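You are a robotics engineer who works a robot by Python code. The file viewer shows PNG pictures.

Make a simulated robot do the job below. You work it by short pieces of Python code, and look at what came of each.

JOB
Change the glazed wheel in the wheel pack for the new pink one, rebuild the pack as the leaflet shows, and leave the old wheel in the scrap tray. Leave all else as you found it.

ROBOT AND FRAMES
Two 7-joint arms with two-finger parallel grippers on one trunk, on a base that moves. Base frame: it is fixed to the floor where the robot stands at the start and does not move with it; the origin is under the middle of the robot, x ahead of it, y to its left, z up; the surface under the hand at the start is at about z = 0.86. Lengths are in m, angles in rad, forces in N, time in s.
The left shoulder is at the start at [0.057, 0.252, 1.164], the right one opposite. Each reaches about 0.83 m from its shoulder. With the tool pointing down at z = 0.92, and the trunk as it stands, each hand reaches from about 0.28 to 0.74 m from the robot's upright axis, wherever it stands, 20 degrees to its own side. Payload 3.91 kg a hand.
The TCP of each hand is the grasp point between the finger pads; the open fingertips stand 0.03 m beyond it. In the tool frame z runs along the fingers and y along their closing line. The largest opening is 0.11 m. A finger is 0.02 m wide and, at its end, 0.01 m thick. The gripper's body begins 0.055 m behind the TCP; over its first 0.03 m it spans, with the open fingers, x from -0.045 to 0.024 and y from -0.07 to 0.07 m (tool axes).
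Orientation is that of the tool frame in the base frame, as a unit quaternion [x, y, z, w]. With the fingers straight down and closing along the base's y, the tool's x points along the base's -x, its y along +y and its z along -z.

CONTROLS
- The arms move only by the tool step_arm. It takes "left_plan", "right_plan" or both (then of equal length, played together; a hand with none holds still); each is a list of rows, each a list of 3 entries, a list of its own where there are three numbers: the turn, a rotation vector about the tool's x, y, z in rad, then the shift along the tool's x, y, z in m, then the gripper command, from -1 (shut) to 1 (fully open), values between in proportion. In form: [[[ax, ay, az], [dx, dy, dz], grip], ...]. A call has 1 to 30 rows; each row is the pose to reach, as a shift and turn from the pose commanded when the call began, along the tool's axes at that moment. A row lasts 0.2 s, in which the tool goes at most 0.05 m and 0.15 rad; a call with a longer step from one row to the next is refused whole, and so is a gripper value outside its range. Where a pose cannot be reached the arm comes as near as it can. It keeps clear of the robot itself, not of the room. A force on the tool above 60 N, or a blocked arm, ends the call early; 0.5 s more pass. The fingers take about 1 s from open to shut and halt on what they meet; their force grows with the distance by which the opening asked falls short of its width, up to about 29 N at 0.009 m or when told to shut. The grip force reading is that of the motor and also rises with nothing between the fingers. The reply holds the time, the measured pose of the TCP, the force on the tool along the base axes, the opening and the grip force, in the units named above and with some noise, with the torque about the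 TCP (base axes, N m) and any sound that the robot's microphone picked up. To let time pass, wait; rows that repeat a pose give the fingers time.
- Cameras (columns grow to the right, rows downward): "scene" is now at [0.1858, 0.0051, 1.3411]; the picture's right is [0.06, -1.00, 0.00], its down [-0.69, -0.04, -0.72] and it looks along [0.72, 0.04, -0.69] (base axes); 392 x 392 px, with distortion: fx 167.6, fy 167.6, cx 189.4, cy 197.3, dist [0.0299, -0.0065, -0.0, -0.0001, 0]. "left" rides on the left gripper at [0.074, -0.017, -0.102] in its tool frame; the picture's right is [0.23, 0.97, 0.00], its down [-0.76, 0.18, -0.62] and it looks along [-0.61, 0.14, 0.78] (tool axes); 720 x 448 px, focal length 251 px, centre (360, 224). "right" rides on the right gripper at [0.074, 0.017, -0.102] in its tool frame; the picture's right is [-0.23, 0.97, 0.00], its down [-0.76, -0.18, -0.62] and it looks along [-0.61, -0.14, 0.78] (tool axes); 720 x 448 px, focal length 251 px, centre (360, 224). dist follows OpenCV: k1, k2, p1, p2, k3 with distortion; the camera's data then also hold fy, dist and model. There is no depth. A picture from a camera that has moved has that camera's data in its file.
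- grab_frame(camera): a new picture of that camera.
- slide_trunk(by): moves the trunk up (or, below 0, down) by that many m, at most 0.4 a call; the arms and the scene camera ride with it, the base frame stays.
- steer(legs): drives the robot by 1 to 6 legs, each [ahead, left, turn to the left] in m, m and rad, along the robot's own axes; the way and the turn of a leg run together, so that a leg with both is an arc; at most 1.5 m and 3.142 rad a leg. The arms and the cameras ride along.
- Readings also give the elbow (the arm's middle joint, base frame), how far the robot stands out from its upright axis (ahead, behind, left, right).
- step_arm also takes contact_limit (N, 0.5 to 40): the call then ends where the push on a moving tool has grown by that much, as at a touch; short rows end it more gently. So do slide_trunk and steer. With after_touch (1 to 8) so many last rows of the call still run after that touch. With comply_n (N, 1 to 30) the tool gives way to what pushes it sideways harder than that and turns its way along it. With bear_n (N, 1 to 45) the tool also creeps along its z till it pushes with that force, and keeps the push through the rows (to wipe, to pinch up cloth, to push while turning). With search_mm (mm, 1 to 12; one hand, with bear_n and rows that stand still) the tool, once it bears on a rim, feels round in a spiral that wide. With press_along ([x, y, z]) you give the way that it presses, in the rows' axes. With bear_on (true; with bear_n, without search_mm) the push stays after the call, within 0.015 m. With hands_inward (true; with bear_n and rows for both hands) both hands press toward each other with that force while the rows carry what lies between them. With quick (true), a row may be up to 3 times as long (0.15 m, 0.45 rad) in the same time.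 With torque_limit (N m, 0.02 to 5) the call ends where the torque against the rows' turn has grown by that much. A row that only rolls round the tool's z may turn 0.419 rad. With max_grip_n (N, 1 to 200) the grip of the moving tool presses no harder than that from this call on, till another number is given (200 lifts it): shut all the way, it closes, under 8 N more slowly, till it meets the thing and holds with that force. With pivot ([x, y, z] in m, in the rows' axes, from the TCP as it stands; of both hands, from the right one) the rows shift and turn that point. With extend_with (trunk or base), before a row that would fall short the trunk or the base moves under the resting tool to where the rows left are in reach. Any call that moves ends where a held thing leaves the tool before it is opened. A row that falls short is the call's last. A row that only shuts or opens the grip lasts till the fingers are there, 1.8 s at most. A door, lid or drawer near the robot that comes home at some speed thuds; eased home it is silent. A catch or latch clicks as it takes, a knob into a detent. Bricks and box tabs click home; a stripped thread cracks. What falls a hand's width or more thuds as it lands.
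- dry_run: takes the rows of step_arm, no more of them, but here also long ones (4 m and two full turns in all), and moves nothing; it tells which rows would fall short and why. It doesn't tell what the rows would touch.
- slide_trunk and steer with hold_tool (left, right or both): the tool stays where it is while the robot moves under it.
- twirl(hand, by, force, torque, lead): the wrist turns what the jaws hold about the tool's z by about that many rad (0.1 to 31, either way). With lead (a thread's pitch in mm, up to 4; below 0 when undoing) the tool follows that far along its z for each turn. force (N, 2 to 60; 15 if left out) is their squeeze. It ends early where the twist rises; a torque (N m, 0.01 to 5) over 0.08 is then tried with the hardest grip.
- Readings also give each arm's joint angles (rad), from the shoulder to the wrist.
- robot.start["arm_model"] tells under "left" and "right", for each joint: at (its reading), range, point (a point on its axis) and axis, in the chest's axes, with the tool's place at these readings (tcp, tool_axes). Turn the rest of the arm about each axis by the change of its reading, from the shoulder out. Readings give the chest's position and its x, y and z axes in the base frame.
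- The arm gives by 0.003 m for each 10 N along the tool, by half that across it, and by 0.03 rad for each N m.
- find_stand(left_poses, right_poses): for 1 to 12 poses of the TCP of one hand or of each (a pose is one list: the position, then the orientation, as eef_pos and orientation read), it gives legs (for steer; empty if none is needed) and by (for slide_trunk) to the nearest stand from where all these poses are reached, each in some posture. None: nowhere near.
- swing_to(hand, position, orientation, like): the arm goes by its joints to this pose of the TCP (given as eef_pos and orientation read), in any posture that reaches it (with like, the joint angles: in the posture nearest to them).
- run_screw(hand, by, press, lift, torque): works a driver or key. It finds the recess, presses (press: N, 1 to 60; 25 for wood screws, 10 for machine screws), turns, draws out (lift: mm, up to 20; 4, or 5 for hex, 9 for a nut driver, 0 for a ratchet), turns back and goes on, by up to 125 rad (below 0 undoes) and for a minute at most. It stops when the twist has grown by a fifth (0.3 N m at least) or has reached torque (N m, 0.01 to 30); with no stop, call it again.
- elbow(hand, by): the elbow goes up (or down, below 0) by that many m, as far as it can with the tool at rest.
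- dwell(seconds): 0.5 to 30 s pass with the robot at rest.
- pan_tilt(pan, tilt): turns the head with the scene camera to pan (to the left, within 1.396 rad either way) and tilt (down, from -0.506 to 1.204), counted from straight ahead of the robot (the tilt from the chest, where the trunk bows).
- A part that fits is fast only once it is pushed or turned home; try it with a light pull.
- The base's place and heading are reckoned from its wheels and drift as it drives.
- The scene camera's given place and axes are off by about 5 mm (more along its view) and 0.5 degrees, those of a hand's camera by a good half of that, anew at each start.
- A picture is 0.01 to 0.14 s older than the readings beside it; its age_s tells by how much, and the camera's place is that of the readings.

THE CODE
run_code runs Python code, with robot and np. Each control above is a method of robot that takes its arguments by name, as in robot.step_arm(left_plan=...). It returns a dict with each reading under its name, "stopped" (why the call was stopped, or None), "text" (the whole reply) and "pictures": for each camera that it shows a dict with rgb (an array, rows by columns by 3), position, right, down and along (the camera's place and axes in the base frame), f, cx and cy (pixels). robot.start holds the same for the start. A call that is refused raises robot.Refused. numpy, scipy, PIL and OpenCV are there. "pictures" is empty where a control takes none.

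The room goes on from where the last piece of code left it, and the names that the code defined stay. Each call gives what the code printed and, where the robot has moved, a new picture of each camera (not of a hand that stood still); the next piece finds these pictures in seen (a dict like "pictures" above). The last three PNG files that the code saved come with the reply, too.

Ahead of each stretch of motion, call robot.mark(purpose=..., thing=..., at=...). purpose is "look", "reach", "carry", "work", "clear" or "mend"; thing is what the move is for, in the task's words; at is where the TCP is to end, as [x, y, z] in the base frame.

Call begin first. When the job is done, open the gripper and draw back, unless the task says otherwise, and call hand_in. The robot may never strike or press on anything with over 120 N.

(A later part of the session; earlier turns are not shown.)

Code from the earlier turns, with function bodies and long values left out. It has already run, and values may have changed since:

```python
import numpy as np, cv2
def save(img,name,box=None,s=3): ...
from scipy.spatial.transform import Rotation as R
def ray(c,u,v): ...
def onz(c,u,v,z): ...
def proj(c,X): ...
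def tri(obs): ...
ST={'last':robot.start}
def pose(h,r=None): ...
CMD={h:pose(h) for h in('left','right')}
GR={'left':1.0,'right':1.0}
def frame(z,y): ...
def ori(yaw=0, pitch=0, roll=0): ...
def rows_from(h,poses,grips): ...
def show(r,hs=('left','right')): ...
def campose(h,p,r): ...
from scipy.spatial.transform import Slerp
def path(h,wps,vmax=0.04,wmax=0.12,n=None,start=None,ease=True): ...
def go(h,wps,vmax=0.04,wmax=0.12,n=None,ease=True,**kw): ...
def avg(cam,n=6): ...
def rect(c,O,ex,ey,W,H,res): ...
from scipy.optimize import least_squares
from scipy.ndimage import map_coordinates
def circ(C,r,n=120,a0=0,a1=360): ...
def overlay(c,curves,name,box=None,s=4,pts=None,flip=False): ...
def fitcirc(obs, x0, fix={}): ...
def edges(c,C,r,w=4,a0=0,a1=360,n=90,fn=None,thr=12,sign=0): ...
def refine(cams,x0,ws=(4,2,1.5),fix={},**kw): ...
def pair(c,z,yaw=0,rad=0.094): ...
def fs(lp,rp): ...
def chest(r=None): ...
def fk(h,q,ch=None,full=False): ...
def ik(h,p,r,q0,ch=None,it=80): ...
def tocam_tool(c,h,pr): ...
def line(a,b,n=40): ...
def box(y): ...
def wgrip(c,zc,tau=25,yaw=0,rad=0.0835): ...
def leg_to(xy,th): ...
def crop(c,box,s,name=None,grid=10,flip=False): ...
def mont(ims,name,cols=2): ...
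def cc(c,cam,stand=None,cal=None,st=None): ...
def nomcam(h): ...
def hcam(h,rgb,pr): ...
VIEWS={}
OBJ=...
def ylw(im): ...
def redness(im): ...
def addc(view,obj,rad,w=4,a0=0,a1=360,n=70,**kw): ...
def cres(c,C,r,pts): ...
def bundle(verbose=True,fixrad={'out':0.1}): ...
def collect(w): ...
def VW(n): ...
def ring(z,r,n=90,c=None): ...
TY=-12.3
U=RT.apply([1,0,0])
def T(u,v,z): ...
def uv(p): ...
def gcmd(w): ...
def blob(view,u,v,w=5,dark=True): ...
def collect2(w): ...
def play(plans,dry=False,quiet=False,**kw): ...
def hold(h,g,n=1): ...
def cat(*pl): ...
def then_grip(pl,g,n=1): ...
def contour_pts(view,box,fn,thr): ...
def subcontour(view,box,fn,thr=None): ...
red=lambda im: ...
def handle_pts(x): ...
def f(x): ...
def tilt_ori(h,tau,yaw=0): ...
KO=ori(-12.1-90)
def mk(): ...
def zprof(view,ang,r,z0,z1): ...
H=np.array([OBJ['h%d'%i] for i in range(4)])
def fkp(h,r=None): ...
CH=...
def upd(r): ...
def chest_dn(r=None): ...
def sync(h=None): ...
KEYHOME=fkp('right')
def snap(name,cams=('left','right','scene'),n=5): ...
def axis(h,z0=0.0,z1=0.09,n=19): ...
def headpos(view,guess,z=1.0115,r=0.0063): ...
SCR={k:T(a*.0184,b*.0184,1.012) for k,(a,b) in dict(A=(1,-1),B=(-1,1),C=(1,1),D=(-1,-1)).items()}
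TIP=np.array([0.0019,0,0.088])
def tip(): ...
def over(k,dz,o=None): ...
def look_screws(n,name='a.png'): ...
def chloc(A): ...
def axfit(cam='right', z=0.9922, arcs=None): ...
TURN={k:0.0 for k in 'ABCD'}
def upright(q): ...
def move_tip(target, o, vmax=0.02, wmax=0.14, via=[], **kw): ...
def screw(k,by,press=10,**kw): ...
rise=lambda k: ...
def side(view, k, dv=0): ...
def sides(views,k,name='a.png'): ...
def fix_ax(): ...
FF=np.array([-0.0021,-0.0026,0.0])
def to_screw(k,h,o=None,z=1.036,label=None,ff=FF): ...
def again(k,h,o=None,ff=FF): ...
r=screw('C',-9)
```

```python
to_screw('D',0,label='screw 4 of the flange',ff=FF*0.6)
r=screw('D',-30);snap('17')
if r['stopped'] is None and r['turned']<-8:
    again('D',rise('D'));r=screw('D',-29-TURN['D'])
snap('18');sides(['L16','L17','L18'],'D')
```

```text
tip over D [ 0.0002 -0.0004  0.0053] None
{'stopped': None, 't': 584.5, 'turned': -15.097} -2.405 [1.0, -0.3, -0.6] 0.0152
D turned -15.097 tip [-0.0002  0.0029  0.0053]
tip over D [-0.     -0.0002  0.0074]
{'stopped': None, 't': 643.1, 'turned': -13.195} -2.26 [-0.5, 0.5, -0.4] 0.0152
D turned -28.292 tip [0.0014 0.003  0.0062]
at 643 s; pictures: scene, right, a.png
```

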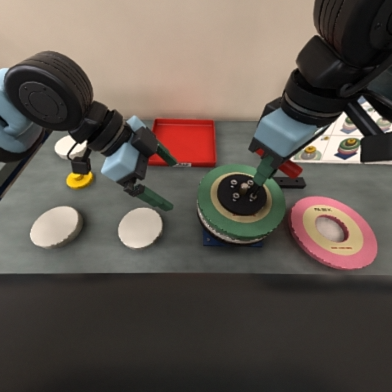

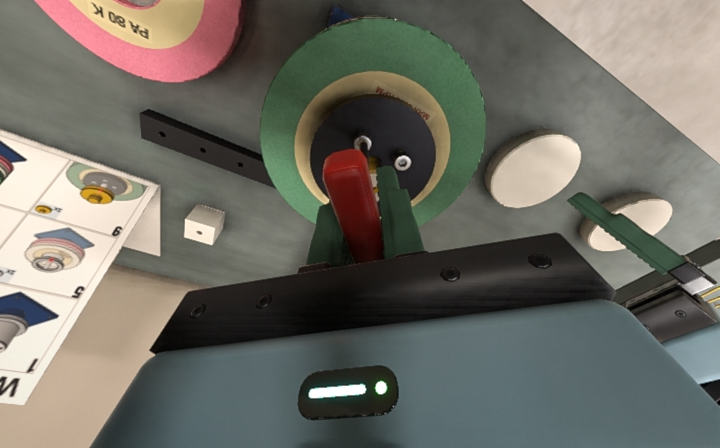

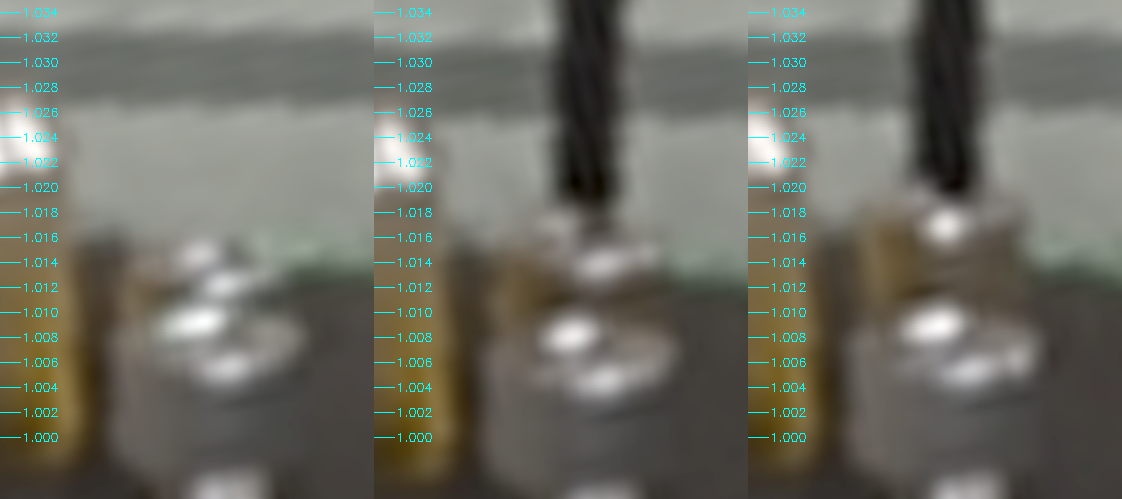

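```python
HOLE=np.array([0.8627,-0.1148,0.901])
robot.mark(purpose='carry',thing='hex key',at=list(KEYHOME[0]))
t=tip();q=CMD['right'][1]
W=[(t*[1,1,0]+[0,0,1.045],None),(T(0.10,-0.09,1.04),None),(T(0.25,-0.165,0.96),None),(HOLE+[0,0,0.012]+FF*0.6,None)]
ps,gs=path('right',W,0.03,0.14,n=20,start=(t,q));rr=Slerp([0,1],R.concatenate([q,KO]))(np.minimum(1,np.arange(1,21)/17))
r=play({'right':([(ps[i][0]-rr[i].apply(TIP),rr[i]) for i in range(20)],gs)})
snap('19',('right',));p,q=fkp('right');print(tip()-HOLE)
ax=np.array([p+q.apply(TIP-[0,0,d]) for d in np.arange(0,0.05,0.005)])
overlay(VW('R19'),[ax,circ(HOLE,0.004,20)],'a.png',(310,90,410,190),10)
```

```text
t 647.5 stopped None
right [0.8631, -0.1176, 0.9996] [0.778, 0.628, 0.001, -0.002] F [0.4, 0.1, -0.5] T [-0.02, -0.03, -0.01] open 0.0152 gf 29.1
   right joints allow a turn about the tool's z of : [4.189, -1.745]
[-0.0009 -0.0007  0.0108]
at 648 s; pictures: scene, right, a.png
```

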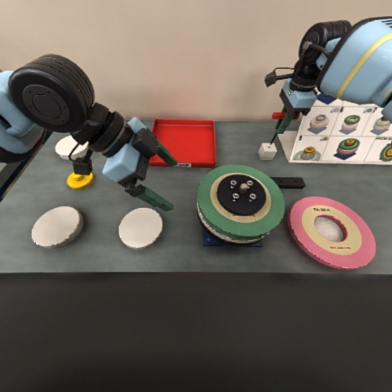

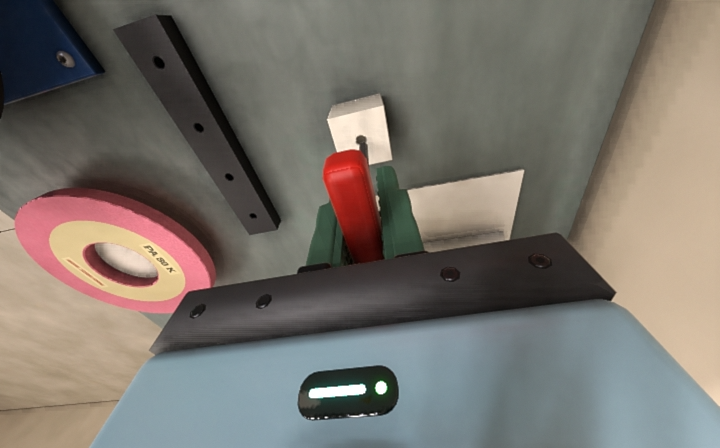

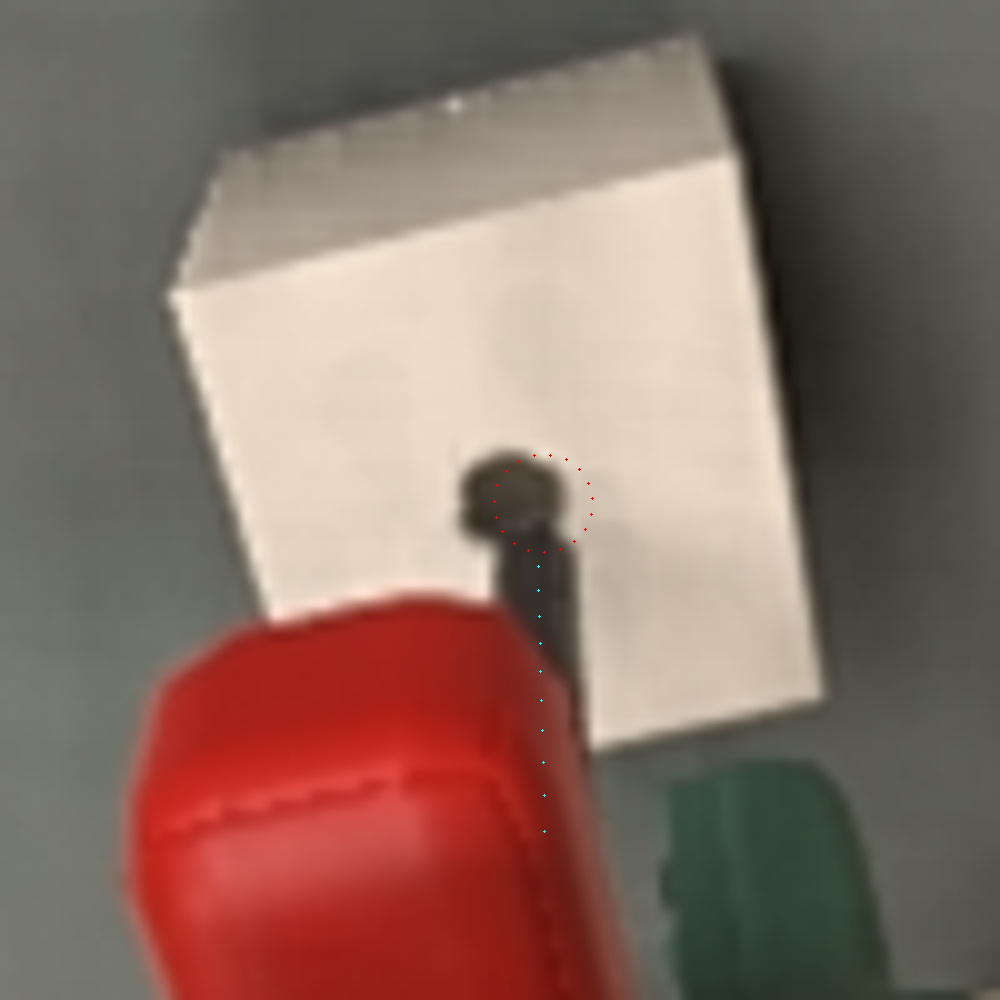

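```python
c=VW('R19');qh=proj(c,H);ob=np.array([blob('R19',*a,9) for a in qh]);print([(onz(c,*o,0.8755)-h)[:2].round(4) for o,h in zip(ob,H)])
print(fkp('right')[0]-pose('right')[0],ST['last']['chest position'],chest_dn()[0],ST['last']['trunk travel left (down, up)'])
hp=onz(c,360.7,139.6,0.901);print(hp,np.mean([onz(c,u,v,0.901) for u,v in[(326.5,118.8),(383.3,105),(391.8,159.3)]][::2],0))
r=move_tip(hp+[0,0,0.004],KO,quiet=True);print(tip()-hp)
t=tip()
r=go('right',[(CMD['right'][0]+[0,0,0.8605-t[2]],)],n=10,ease=False,contact_limit=4);print(tip())
```

```text
[array([-0.0024,  0.    ]), array([-0.0023,  0.0002]), array([-0.0024,  0.0003]), array([-0.0021,  0.0005])]
[-0.0013  0.0001  0.0002] [0.2987, 0.3002, 1.1769] [0.2969 0.3006 1.1757] [-0.426, 0.089]
[ 0.8605 -0.1135  0.901 ] [ 0.8604 -0.1138  0.901 ]
[ 0.0005 -0.0001  0.0053]
t 651.0 stopped None
right [0.8589, -0.1159, 0.9484] [0.778, 0.628, 0.002, 0.002] F [0.0, 1.1, -0.3] T [-0.02, 0.01, -0.01] open 0.0152 gf 28.4
   right joints allow a turn about the tool's z of : [4.189, -1.745]
[ 0.8598 -0.115   0.8602]
at 651 s; pictures: scene, right
```

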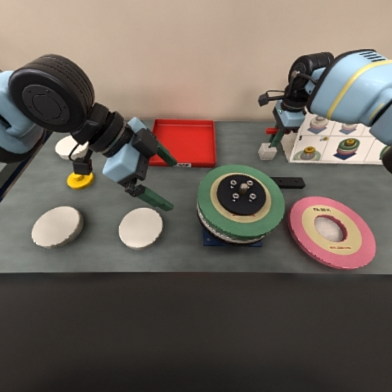

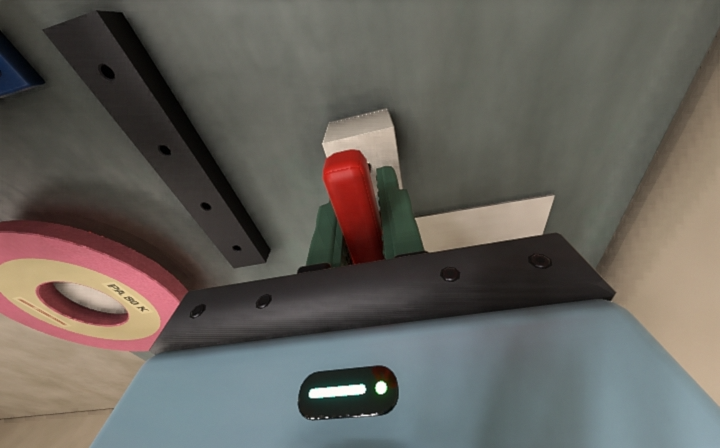

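```python
KEYHOME=fkp('right')
def chest_dn(r=None):
    r=r or ST['last'];b=np.mean([p-chloc(A)[0] for p,A in CH],0);l,M=chloc(r['chest axes']);return 0.25*(b+l)+0.75*np.array(r['chest position']),M
sync()
SO={'C':ori(TY-135),'D':ori(TY-135),'A':ori(TY-225),'B':ori(TY-225)};SH={'C':2,'D':3,'A':0,'B':1}
SN={'A':1,'B':2,'C':3,'D':4}
p0=CMD['right'][0]
robot.mark(purpose='clear',thing='hex key',at=list(p0+[0,0,0.08]))
r=play({'right':hold('right',gcmd(0.034))},quiet=True)
hov=SCR['C']+[0,0,0.0053+0.03+0.016]
robot.mark(purpose='reach',thing='screw 3 of the flange',at=list(hov))
W=[(p0+[0,0,0.04],KO),(p0+[0,0,0.085],KO),(T(0.15,-0.09,1.085),None,gcmd(0.028)),(hov+[0,0,0.012],SO['C'],gcmd(0.022)),(hov,SO['C'])]
r=go('right',W,vmax=0.035)
snap('20');d=fix_ax();print(d,fkp('right')[0]-hov-d)
def look_grip(n,k,h=0.0053,name='a.png'):
    d=fix_ax();p,q=fkp('right');ax=np.array([p+q.apply([0,0,z]) for z in np.arange(0.03,0.06,0.005)])
    heads=[ring(1.012+h+d[2],.0065,20,SCR[j]+d) for j in 'ABCD']
    mont([overlay(VW('L'+n),[ax],None,(295,190,395,265),7,flip=True),overlay(VW('R'+n),[ax]+heads,None,(280,70,450,220),4.5)],name)
look_grip('20','C')
```

```text
t 655.5 stopped None
right [0.6454, 0.1248, 1.0639] [0.959, 0.283, -0.002, -0.001] F [0.5, -0.7, -0.8] T [-0.02, 0.0, 0.0] open 0.0225 gf 0.0
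   right joints allow a turn about the tool's z of : [2.618, -3.665]
[-0.0022  0.0009  0.0011] [ 0.0003 -0.0012  0.001 ]
at 656 s; pictures: scene, right, a.png
```

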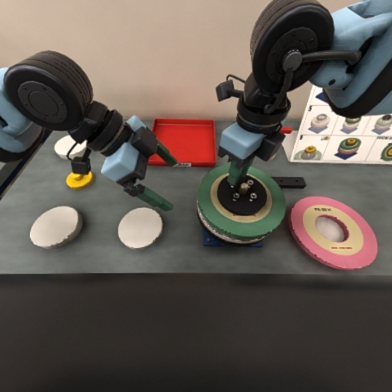

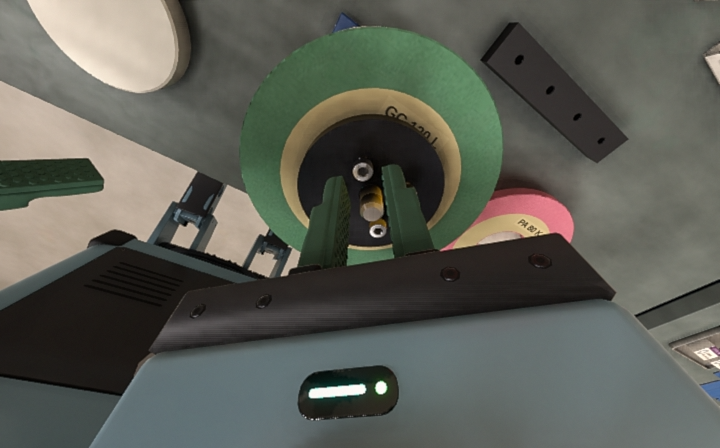

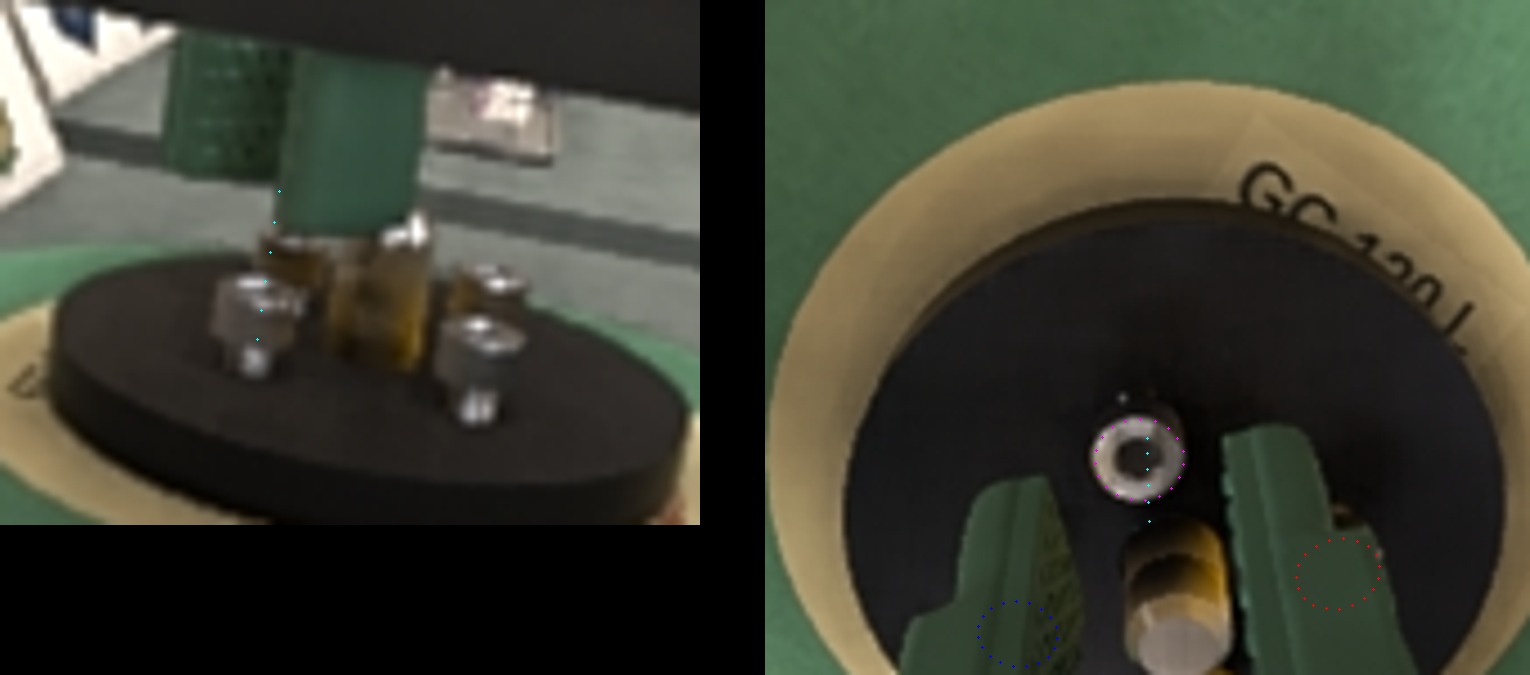

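```python
def take_screw(k):
    c=cc(hcam('right',avg('right',3)['rgb'],fkp('right')),'right');d=fix_ax();zt=1.0173+d[2]
    x=np.r_[(SCR[k]+d)[:2],zt,0.0064]
    for w in(4,2):
        p=edges(c,x[:3],x[3],w,0,360,40,fn=lambda im:im.mean(2),sign=-1);x,e=fitcirc([(c,p)],x,{2:zt,3:0.0064})
    print('head',k,(x[:2]-(SCR[k]+d)[:2])*1000,round(e,2))
    if np.linalg.norm(x[:2]-(SCR[k]+d)[:2])>0.002: x[:2]=(SCR[k]+d)[:2]
    tp=np.r_[x[:2],zt-0.007+0.03]
    r=play({'right':then_grip(path('right',[(tp,SO[k])],vmax=0.01),-1)});print('err',fkp('right')[0]-tp)
    robot.mark(purpose='carry',thing='screw %d of the flange'%SN[k],at=list(OBJ['h%d'%SH[k]]+[0,0,0.033]))
    r=go('right',[(CMD['right'][0]+[0,0,0.028],)],n=6,ease=False,contact_limit=8)
    return r
r=take_screw('C');snap('21');look_grip('21','C')
```

```text
head C [0.0647 0.3231] 0.19
t 657.3 stopped None
right [0.6454, 0.1258, 1.0393] [0.96, 0.281, 0.001, 0.001] F [0.0, 0.4, 0.3] T [-0.01, -0.01, -0.02] open 0.0117 gf 29.2
   right joints allow a turn about the tool's z of : [2.793, -3.665]
err [ 0.0002 -0.0001 -0.0015]
t 658.9 stopped None
right [0.6456, 0.1273, 1.067] [0.96, 0.281, 0.001, 0.001] F [-0.3, -0.2, 0.8] T [0.01, 0.04, -0.01] open 0.0117 gf 29.2
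   right joints allow a turn about the tool's z of : [2.618, -3.665]
at 659 s; pictures: scene, right, a.png
```

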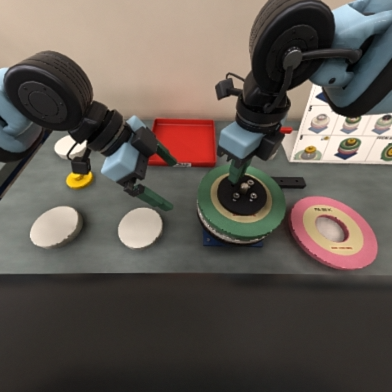

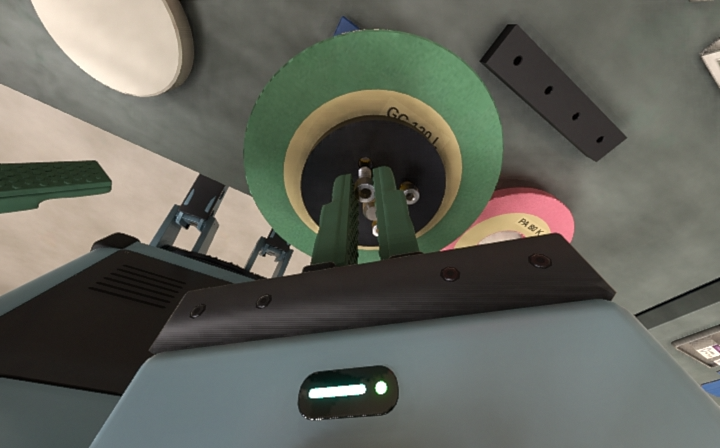

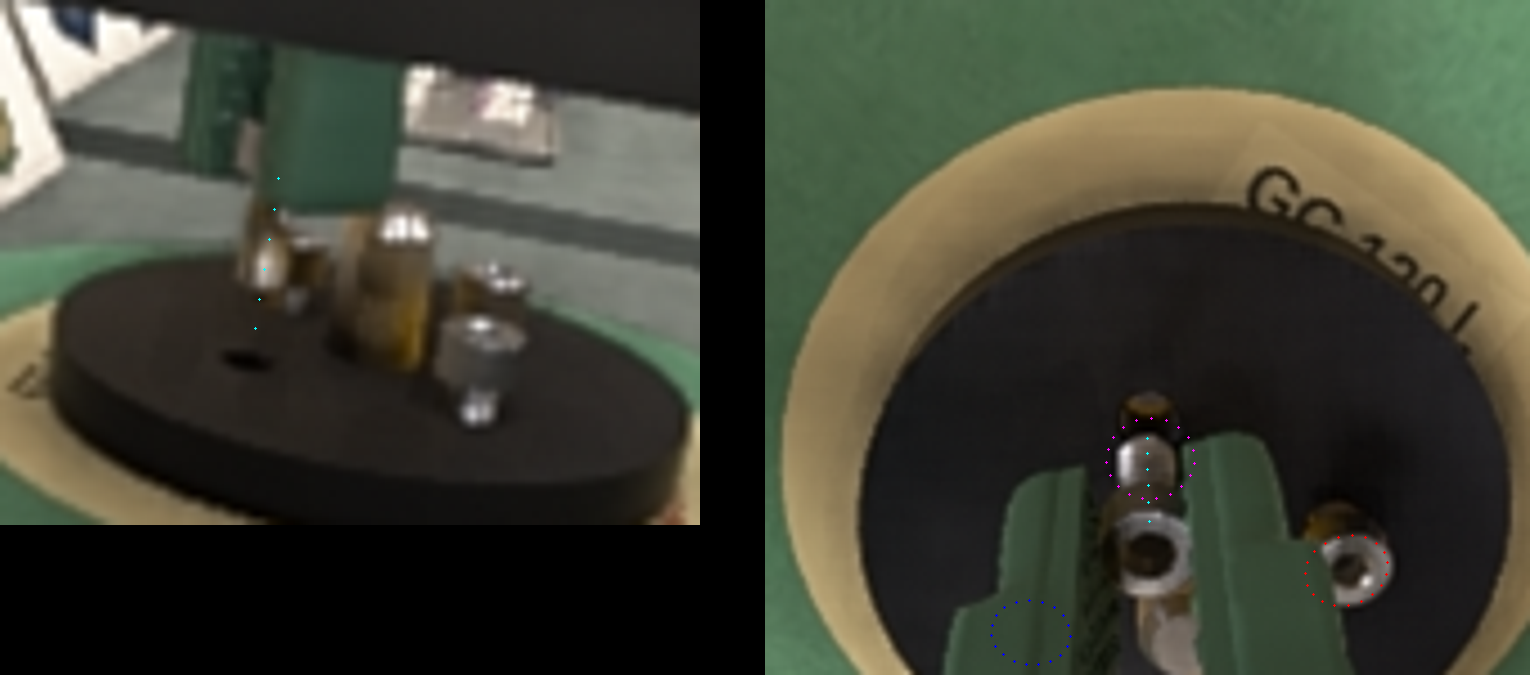

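```python
STIP=np.array([0,0,0.050])
def stip(): 
    p,q=fkp('right');return p+q.apply(STIP)
def rack_off(free=(0,1,2,3),show_=False):
    rgb=avg('right',4)['rgb'];VIEWS['tmp']=(hcam('right',rgb,fkp('right')),'right',None);c=VW('tmp');out=[]
    for i in free:
        q=proj(c,H[i])[0]
        if not(12<q[0]<708 and 12<q[1]<215): continue
        try:
            q2=blob('tmp',*q,11);q2=blob('tmp',*q2,11)
        except Exception: continue
        out.append((i,(onz(c,*q2,0.8755)-H[i])*1000))
    print('rack',[(i,o[:2].round(1)) for i,o in out]);return out,c
def to_rack(k):
    tgt=H[SH[k]]+[-0.001,0,0.008]-SO[k].apply(STIP);p0=CMD['right'][0]
    v=uv(tgt)[1]
    return go('right',[(p0+0.02*U+[0,0,0.025],),(T(0.11,0.4*v,1.08),),(tgt+[0,0,0.09],),(tgt,SO[k])],vmax=0.04)
r=to_rack('C');o_,c=rack_off();p,q=fkp('right')
def look_rack(c,name='a.png'):
    p,q=fkp('right');ax=np.array([p+q.apply([0,0,z]) for z in np.arange(0.03,0.0601,0.005)])
    overlay(c,[ax,circ(stip(),0.004,20)]+[circ(h,0.0043,20) for h in H],name,(250,60,480,240),6)
look_rack(c)
```

```text
t 661.7 stopped None
right [0.723, -0.0998, 0.9325] [0.96, 0.281, 0.001, 0.001] F [-0.2, 0.7, -0.6] T [0.01, -0.03, 0.02] open 0.0117 gf 29.5
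   right joints allow a turn about the tool's z of : [2.967, -2.967]
rack [(0, array([-1.9, -0.2])), (1, array([-1.9, -0.3])), (2, array([-0.9,  0.9])), (3, array([-2.5, -0.7]))]
at 662 s; pictures: scene, right, a.png
```

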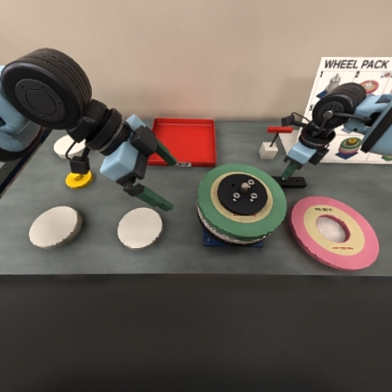

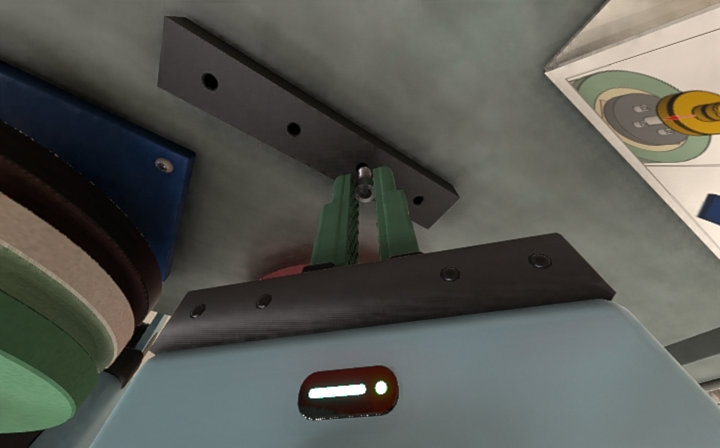

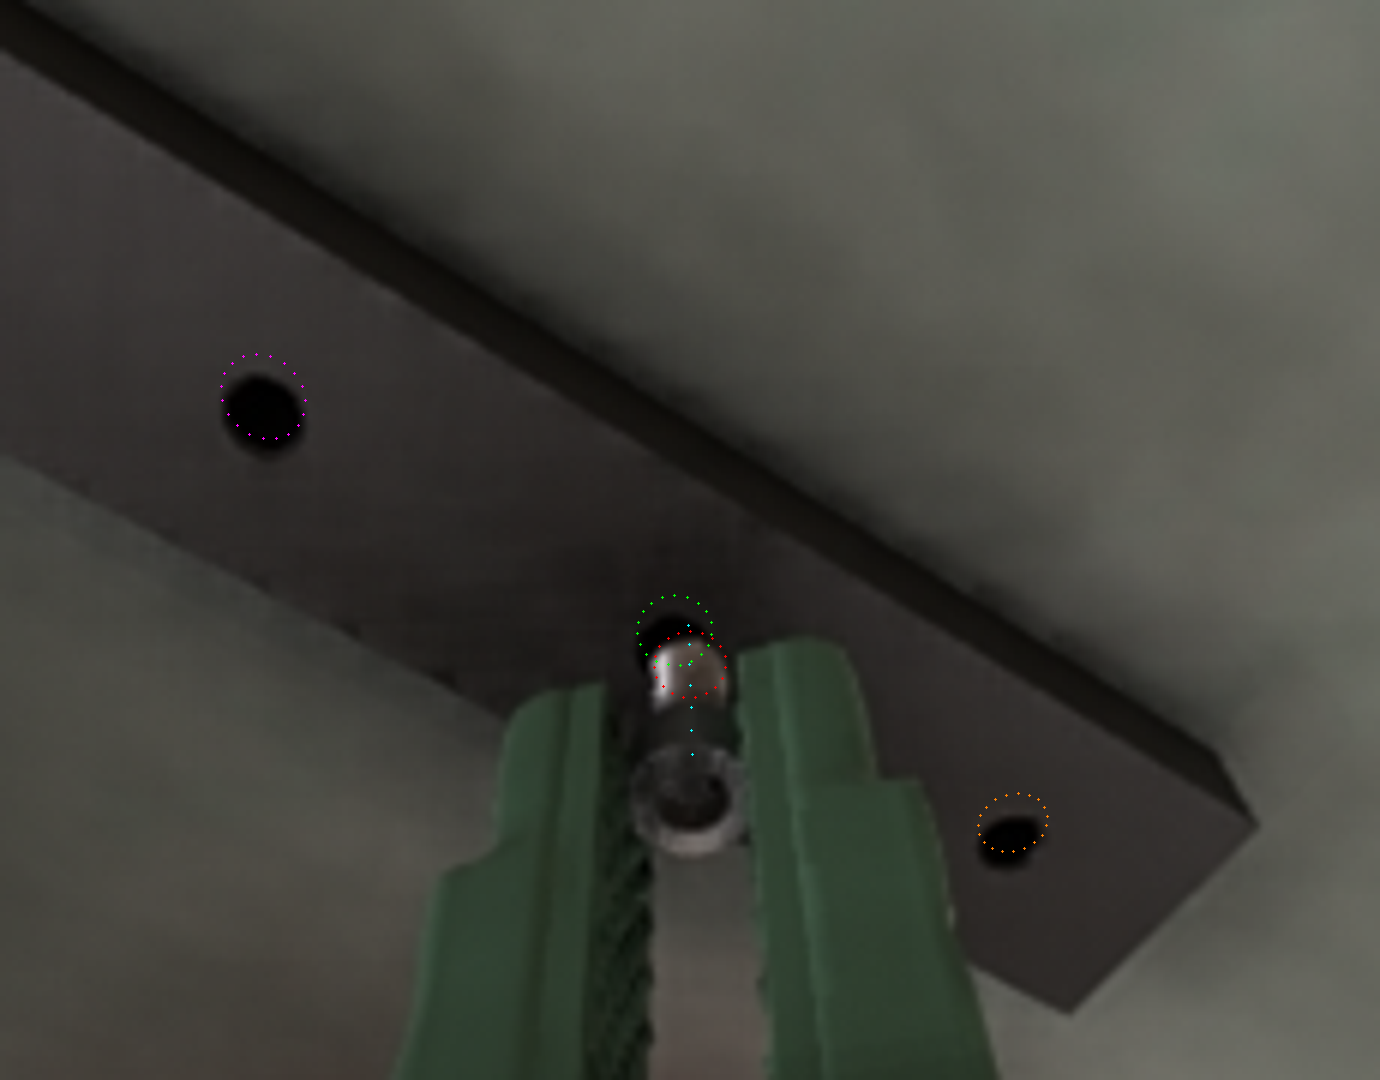

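```python
def rack_fit(free):
    rgb=avg('right',4)['rgb'];VIEWS['tmp']=(hcam('right',rgb,fkp('right')),'right',None);c=VW('tmp');I=[];O=[]
    for i in free:
        q=proj(c,H[i]+[-0.002,0,0])[0]
        if not(14<q[0]<706 and 14<q[1]<225): continue
        q2=blob('tmp',*q,12);q2=blob('tmp',*q2,12);I.append(i);O.append(q2)
    s=least_squares(lambda d:np.r_[(proj(c,H[I]+d)-O).ravel()/0.3,d[2]/0.0015],np.zeros(3),x_scale=0.001)
    print('rack',I,s.x*1000,(s.fun[:-1]*0.3).round(1));return s.x,c
def insert(hp,o,depth,lim=4,tipv=None):
    tipv=STIP if tipv is None else tipv
    a=hp+[0,0,0.003]-o.apply(tipv);b=hp-[0,0,depth]-o.apply(tipv)
    n=int(np.ceil((depth+0.003)/0.0045))
    ps=[(a,o)]*2+[(a+(b-a)*(i+1)/n,o) for i in range(n)]
    r=play({'right':(ps,[GR['right']]*len(ps))},contact_limit=lim)
    p,q=fkp('right');print('tip rel hole',p+q.apply(tipv)-hp);return r
d,c=rack_fit((0,1,3))
r=insert(H[2]+d,SO['C'],0.019)
```

```text
rack [0, 1, 3] [-1.857  -0.4626  0.518 ] [-0.3  0.3  0.1  0.2  0.2 -0.6]
t 663.1 stopped stopped in row 5 (right hand): the force on the tool changed by as much as was asked; the commanded pose now lies on the row's line, as far along as the tool got
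right [0.719, -0.0983, 0.9252] [0.96, 0.281, -0.002, -0.001] F [1.2, -0.1, 1.0] T [0.0, -0.01, 0.0] open 0.0117 gf 29.1
   right joints allow a turn about the tool's z of : [2.967, -2.967]
   stopped in row 5 (right hand) : the force on the tool changed by as much as was asked; the commanded pose now lies on the row's line, as far along as the tool got
tip rel hole [-0.0012  0.0006  0.0004]
at 663 s; pictures: scene, right
```

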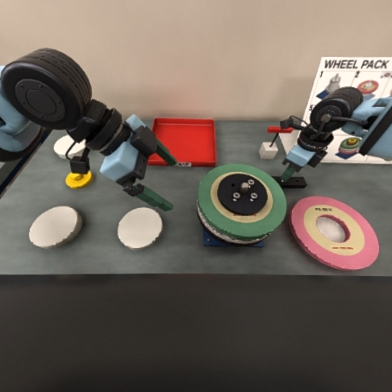

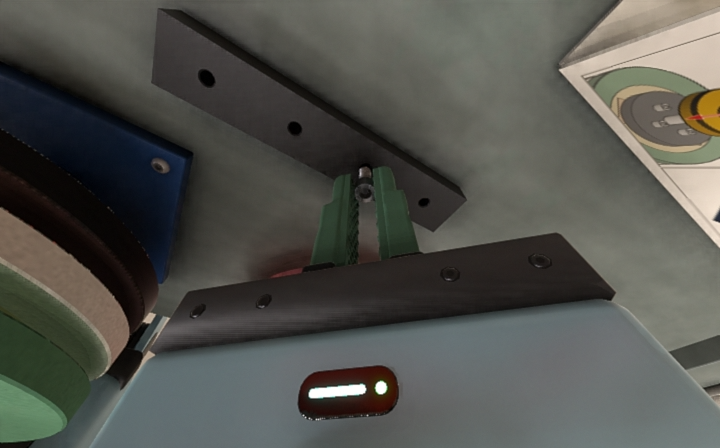

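```python
d,c=rack_fit((0,1,3));print(stip()-H[2]-d)
p,q=fkp('right');overlay(c,[circ(stip(),0.004,20),circ(H[2]+d,0.0043,20),circ(p+q.apply([0,0,0.022]),0.0065,24)],'a.png',(335,145,395,215),14)
```

```text
rack [0, 1, 3] [-1.8428 -0.0208  0.853 ] [-0.1 -0.1  0.2  0.1 -0.1 -0. ]
[-0.0012  0.0002  0.0001]
at 663 s; pictures: a.png
```

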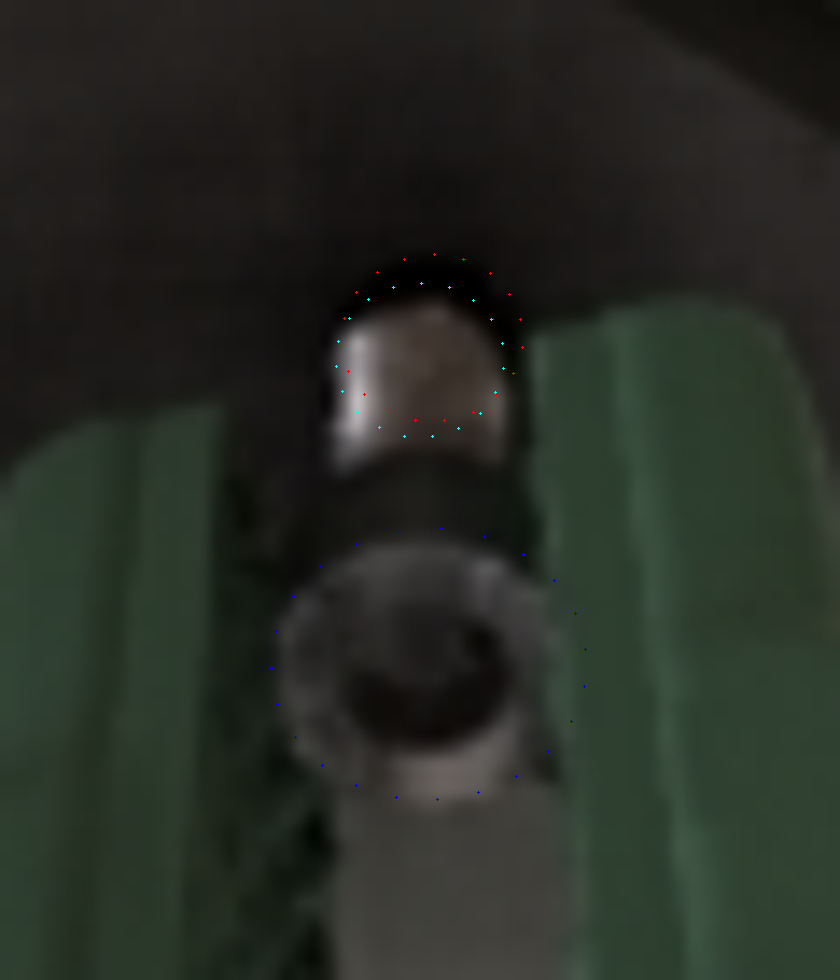

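```python
STIP=np.array([-0.0003,0,0.0497])
def nudge_down(dxy,down,lim=4,up=0.0006,h='right'):
    p,q=CMD[h];a=p+np.r_[dxy[:2],up];n=int(np.ceil(down/0.0045))
    ps=[(a,q)]*2+[(a-[0,0,(down+up)*(i+1)/n],q) for i in range(n)]
    return play({h:(ps,[GR[h]]*len(ps))},contact_limit=lim)
r=nudge_down(H[2]+d-stip(),0.019);print(stip()-H[2]-d)
```

```text
t 665.3 stopped stopped in row 7 (right hand): the force on the tool changed by as much as was asked; the commanded pose now lies on the row's line, as far along as the tool got
right [0.7225, -0.0981, 0.9111] [0.96, 0.281, -0.002, -0.001] F [0.0, 0.1, -0.4] T [0.02, 0.01, 0.0] open 0.0117 gf 28.6
   right joints allow a turn about the tool's z of : [2.967, -2.967]
   stopped in row 7 (right hand) : the force on the tool changed by as much as was asked; the commanded pose now lies on the row's line, as far along as the tool got
[ 0.0006  0.0004 -0.0147]
at 665 s; pictures: scene, right
```

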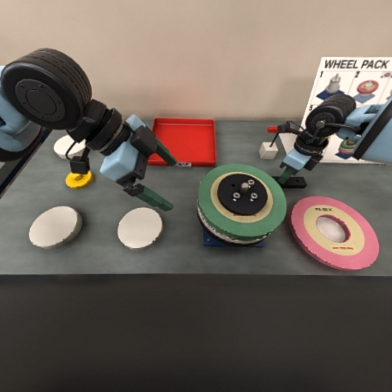

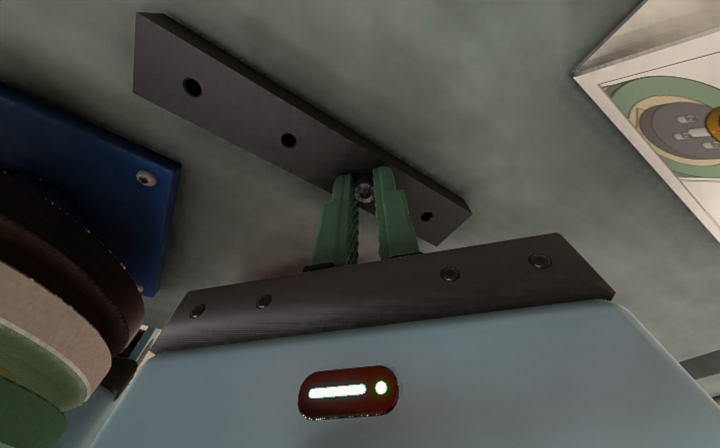

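```python
def rack_to_screw(kprev,k):
    p0=CMD['right'][0]
    robot.mark(purpose='clear',thing='screw %d of the flange'%SN[kprev],at=list(p0+[0,0,0.04]))
    play({'right':hold('right',gcmd(0.0225))},quiet=True)
    hov=SCR[k]+[-0.001,0,0.0053+0.03+0.016];v=uv(p0)[1]
    robot.mark(purpose='reach',thing='screw %d of the flange'%SN[k],at=list(hov))
    W=[(p0+[0,0,0.03],SO[kprev]),(p0+[0,0,0.10],SO[kprev]),(T(0.10,0.55*v,1.085),R.concatenate([SO[kprev],SO[k]]).mean()),(hov+[0,0,0.014],SO[k]),(hov,SO[k])]
    return go('right',W,vmax=0.04,wmax=0.14,quiet=True)
def to_rack(k):
    tgt=H[SH[k]]+[-0.0018,0,0.004]-SO[k].apply(STIP);p0=CMD['right'][0];v=uv(tgt)[1]
    return go('right',[(p0+[0,0,0.02],),(T(0.11,0.55*v,1.085),),(tgt+[0,0,0.09],),(tgt+[0,0,0.012],),(tgt,SO[k])],vmax=0.04,quiet=True)
r=rack_to_screw('C','D');r=take_screw('D')
if r['stopped'] is None and r['right_opening']>0.009:
    r=to_rack('D');d,c=rack_fit((0,1));print(stip()-H[3]-d)
    p,q=fkp('right');overlay(c,[circ(stip(),0.004,20),circ(H[3]+d,0.0043,20),circ(p+q.apply([0,0,0.022]),0.0065,24)],'a.png',(335,145,395,215),12)
```

```text
head D [ 0.1198 -0.4293] 0.11
t 670.8 stopped None
right [0.6016, 0.0966, 1.0403] [0.96, 0.281, -0.002, -0.002] F [-0.5, 1.5, 0.0] T [0.07, 0.01, 0.01] open 0.0121 gf 28.8
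   right joints allow a turn about the tool's z of : [2.269, -3.665]
err [-0.0002 -0.0007 -0.0014]
t 672.4 stopped None
right [0.6028, 0.0982, 1.0687] [0.96, 0.281, -0.003, -0.001] F [0.7, -0.7, 0.1] T [0.01, 0.0, -0.03] open 0.0121 gf 28.9
   right joints allow a turn about the tool's z of : [2.618, -3.665]
rack [0, 1] [-1.6461  2.554  -0.2384] [-0. -0.  0.  0.]
[-0.0003 -0.0036  0.0027]
at 675 s; pictures: scene, right, a.png
```

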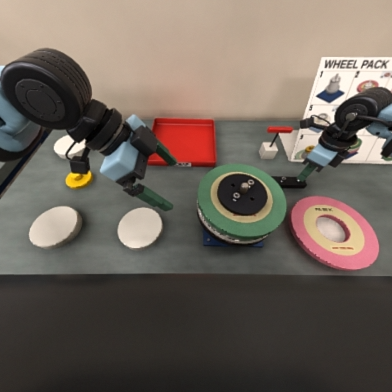

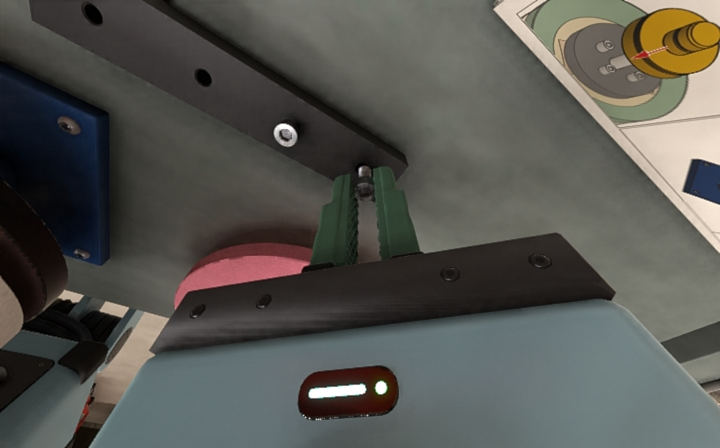

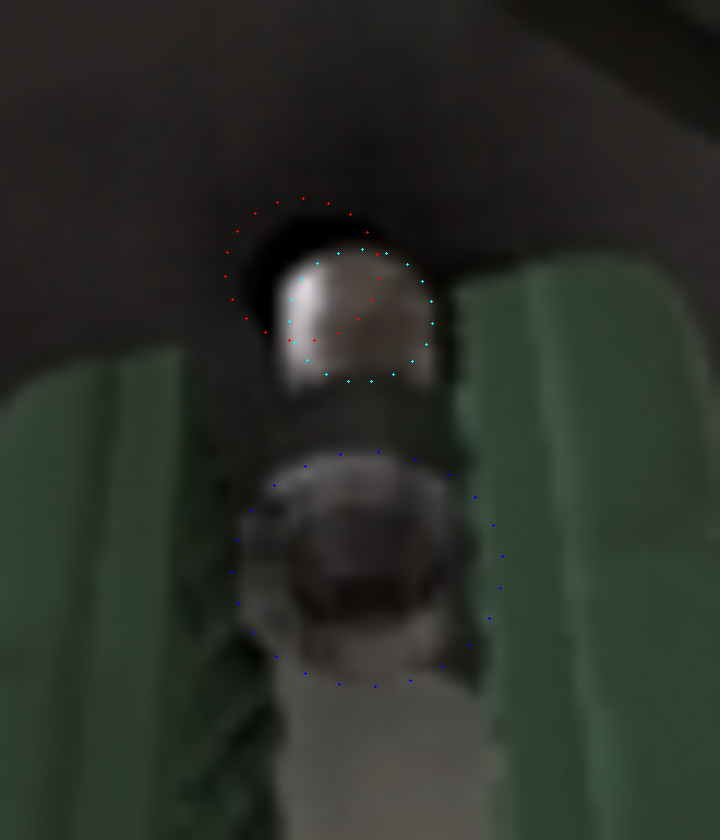

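```python
def hole_direct(c,guess,rad=0.0043,rng=0.004,tipv=None):
    tipv=STIP if tipv is None else tipv
    p,q=fkp('right');g=c['rgb'].astype(float).mean(2);ex=q.apply([1,0,0])*[1,1,0];ey=q.apply([0,1,0])*[1,1,0]
    # mask of the screw and fingers
    M=np.zeros(g.shape,np.uint8)
    pts=np.vstack([circ(p+q.apply(tipv),0.0046,24),circ(p+q.apply([0,0,0.03]),0.0046,24)]);cv2.fillConvexPoly(M,cv2.convexHull(proj(c,pts).round().astype(np.int32)),1)
    im=c['rgb'].astype(float);M|=cv2.dilate(((im[...,1]-im[...,0])>7).astype(np.uint8),np.ones((3,3)))
    a=np.linspace(0,2*np.pi,72,endpoint=False);dr=np.stack([np.cos(a),np.sin(a),0*a],1);best=[]
    for i in np.arange(-rng,rng+1e-9,0.00015):
        for j in np.arange(-rng,rng+1e-9,0.00015):
            C=guess+i*ex+j*ey;qi=proj(c,C+dr*(rad-0.0006));qo=proj(c,C+dr*(rad+0.0006))
            ok=(M[qi[:,1].round().astype(int),qi[:,0].round().astype(int)]==0)&(M[qo[:,1].round().astype(int),qo[:,0].round().astype(int)]==0)
            s=map_coordinates(g,[qo[:,1],qo[:,0]],order=1)-map_coordinates(g,[qi[:,1],qi[:,0]],order=1)
            best.append((np.clip(s[ok],-20,20).sum(),ok.sum(),*C))
    b=max(best);return np.array(b[2:]),b[:2]
def screw_tip(c):
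    # tip of the held screw in the tool frame, from its outline in the picture
    p,q=fkp('right');g=np.minimum(c['rgb'].astype(float).mean(2),45);best=[]
    a=np.radians(np.linspace(-90,90,19));dr=np.stack([np.cos(a),np.sin(a),0*a],1)
    for i in np.arange(-0.002,0.0021,0.0001):
        for j in np.arange(-0.001,0.0011,0.0001):
            C=np.array([i,j,0.0497]);f=lambda rr:map_coordinates(g,proj(c,p+q.apply(np.vstack([C+dr*rr]+[C+[0,s*rr,-dz] for s in(-1,1) for dz in(.002,.004,.006)]))).T[::-1],order=1)
            best.append(((f(0.0035)-f(0.0045)).sum(),*C))
    return np.array(max(best)[1:])
def aim(guess,name='a.png',rad=0.0043):
    global STIP
    c=cc(hcam('right',avg('right',6)['rgb'],fkp('right')),'right');STIP=screw_tip(c)
    hp,sc=hole_direct(c,guess,rad);print('tip in tool',STIP*1000,'hole-guess',(hp-guess)*1000,sc,'tip-hole',(stip()-hp)*1000)
    c2=dict(c,rgb=np.clip(255*(c['rgb']/255.)**0.55,0,255).astype(np.uint8))
    if name: overlay(c2,[circ(stip(),0.004,20),circ(hp,rad,20)],name,(340,145,390,205),10)
    return hp
hp=aim(H[3]+[-0.0018,0.001,0.0003])
```

```text
tip in tool [ 0.3 -0.5 49.7] hole-guess [-0.1283  0.571   0.    ] (np.float64(488.8854209405459), np.int64(30)) tip-hole [ 0.219  -1.8457  2.1267]
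at 675 s; pictures: a.png
```

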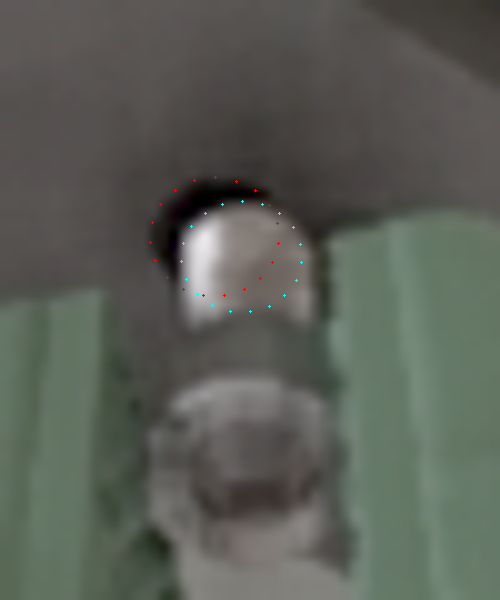

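```python
STIP[1]=-0.0002
r=nudge_down(hp-stip(),0.021,up=-0.0005);print(stip()-hp)
```

```text
t 677.5 stopped stopped in row 7 (right hand): the force on the tool changed by as much as was asked; the commanded pose now lies on the row's line, as far along as the tool got
right [0.709, -0.147, 0.9101] [0.96, 0.281, 0.004, -0.002] F [0.4, 0.4, 0.5] T [0.0, 0.0, 0.05] open 0.0121 gf 29.3
   right joints allow a turn about the tool's z of : [3.142, -2.793]
   stopped in row 7 (right hand) : the force on the tool changed by as much as was asked; the commanded pose now lies on the row's line, as far along as the tool got
[-0.0005  0.0001 -0.0139]
at 677 s; pictures: scene, right
```

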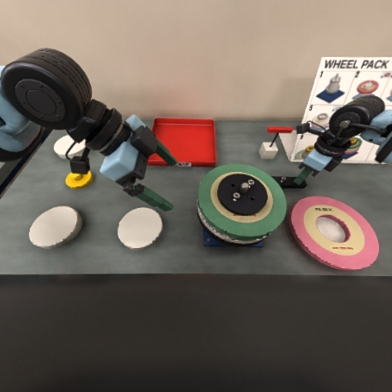

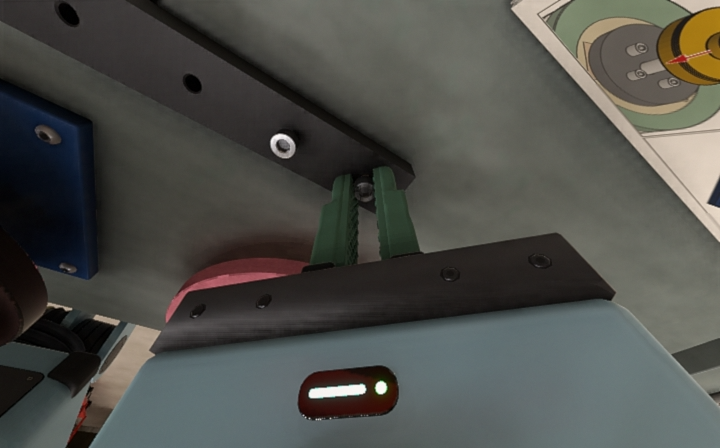

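```python
def screw_tip(c):
    p,q=fkp('right');g=np.minimum(c['rgb'].astype(float).mean(2),45);best=[]
    a=np.radians(np.linspace(-50,50,15));dr=np.stack([np.cos(a),np.sin(a),0*a],1)
    for i in np.arange(-0.002,0.0021,0.0001):
        C=np.array([i,-0.0001,0.0497]);f=lambda rr:map_coordinates(g,proj(c,p+q.apply(C+dr*rr)).T[::-1],order=1)
        best.append(((f(0.0035)-f(0.0045)).sum(),*C))
    return np.array(max(best)[1:])
STIP=np.array([0,0,0.0497])
r=rack_to_screw('D','B');r=take_screw('B')
if r['stopped'] is None and r['right_opening']>0.009:
    r=to_rack('B');hp=aim(H[1]+[-0.001,0,0.0005])
```

```text
head B [-0.0217 -0.7152] 0.08
t 683.6 stopped None
right [0.6096, 0.1361, 1.0421] [0.878, -0.479, 0.001, 0.003] F [0.1, 0.4, 0.1] T [0.0, 0.02, 0.02] open 0.0116 gf 29.5
   right joints allow a turn about the tool's z of : [0.698, -5.411]
err [ 0.0005 -0.0006  0.0001]
t 685.2 stopped None
right [0.6101, 0.1354, 1.0687] [0.878, -0.479, 0.001, 0.002] F [0.6, 0.9, -0.5] T [0.0, -0.03, 0.02] open 0.0116 gf 28.8
   right joints allow a turn about the tool's z of : [0.698, -5.411]
tip in tool [ 0.  -0.1 49.7] hole-guess [ 1.7101 -3.5955  0.    ] (np.float64(155.28578892808355), np.int64(45)) tip-hole [-1.4761  2.9002  2.8492]
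at 688 s; pictures: scene, right, a.png
```

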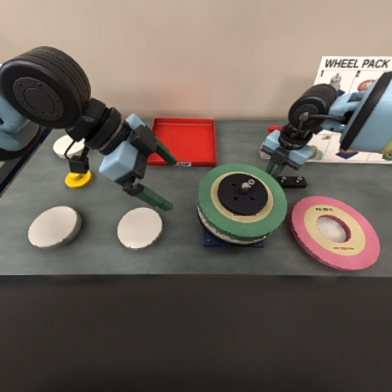

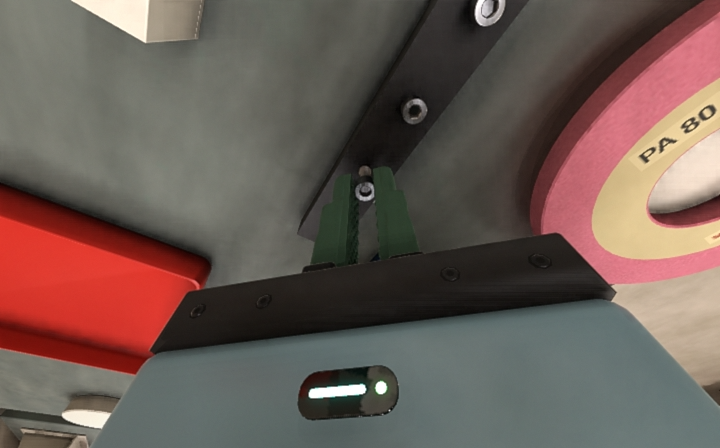

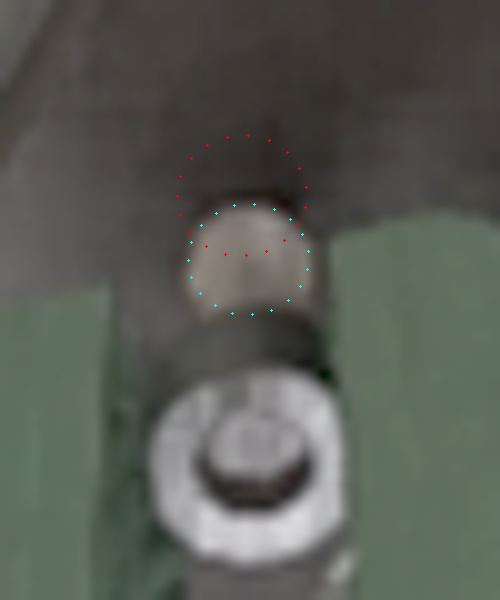

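```python
def rack_by_heads(idx,zt=0.8895):
    c=cc(hcam('right',avg('right',5)['rgb'],fkp('right')),'right');out=[]
    for i in idx:
        x=np.r_[H[i][:2]+[-0.001,0],zt,0.0064];q=proj(c,x[:3])[0]
        if not(15<q[0]<705 and 12<q[1]<215): continue
        for w in(6,3,2):
            p=edges(c,x[:3],x[3],w,0,360,40,fn=lambda im:np.minimum(im.mean(2),110),sign=-1);x,e=fitcirc([(c,p)],x,{2:zt})
        print(i,(x[:2]-H[i][:2])*1000,x[3],round(e,2));out.append(x[:2]-H[i][:2])
    return out,c
o_,c=rack_by_heads((2,3))
g=H[1]+np.r_[np.mean(o_,0),0.0005];print('tip-hole',(stip()-g)*1000)
c2=dict(c,rgb=np.clip(255*(c['rgb']/255.)**0.5,0,255).astype(np.uint8))
overlay(c2,[circ(stip(),0.004,20),circ(g,0.0043,20)],'a.png',(340,145,390,205),12)
```

```text
2 [-1.6508  2.3414] 0.0064025651750257715 0.07
tip-hole [ 0.8849 -3.0367  2.8492]
at 688 s; pictures: a.png
```

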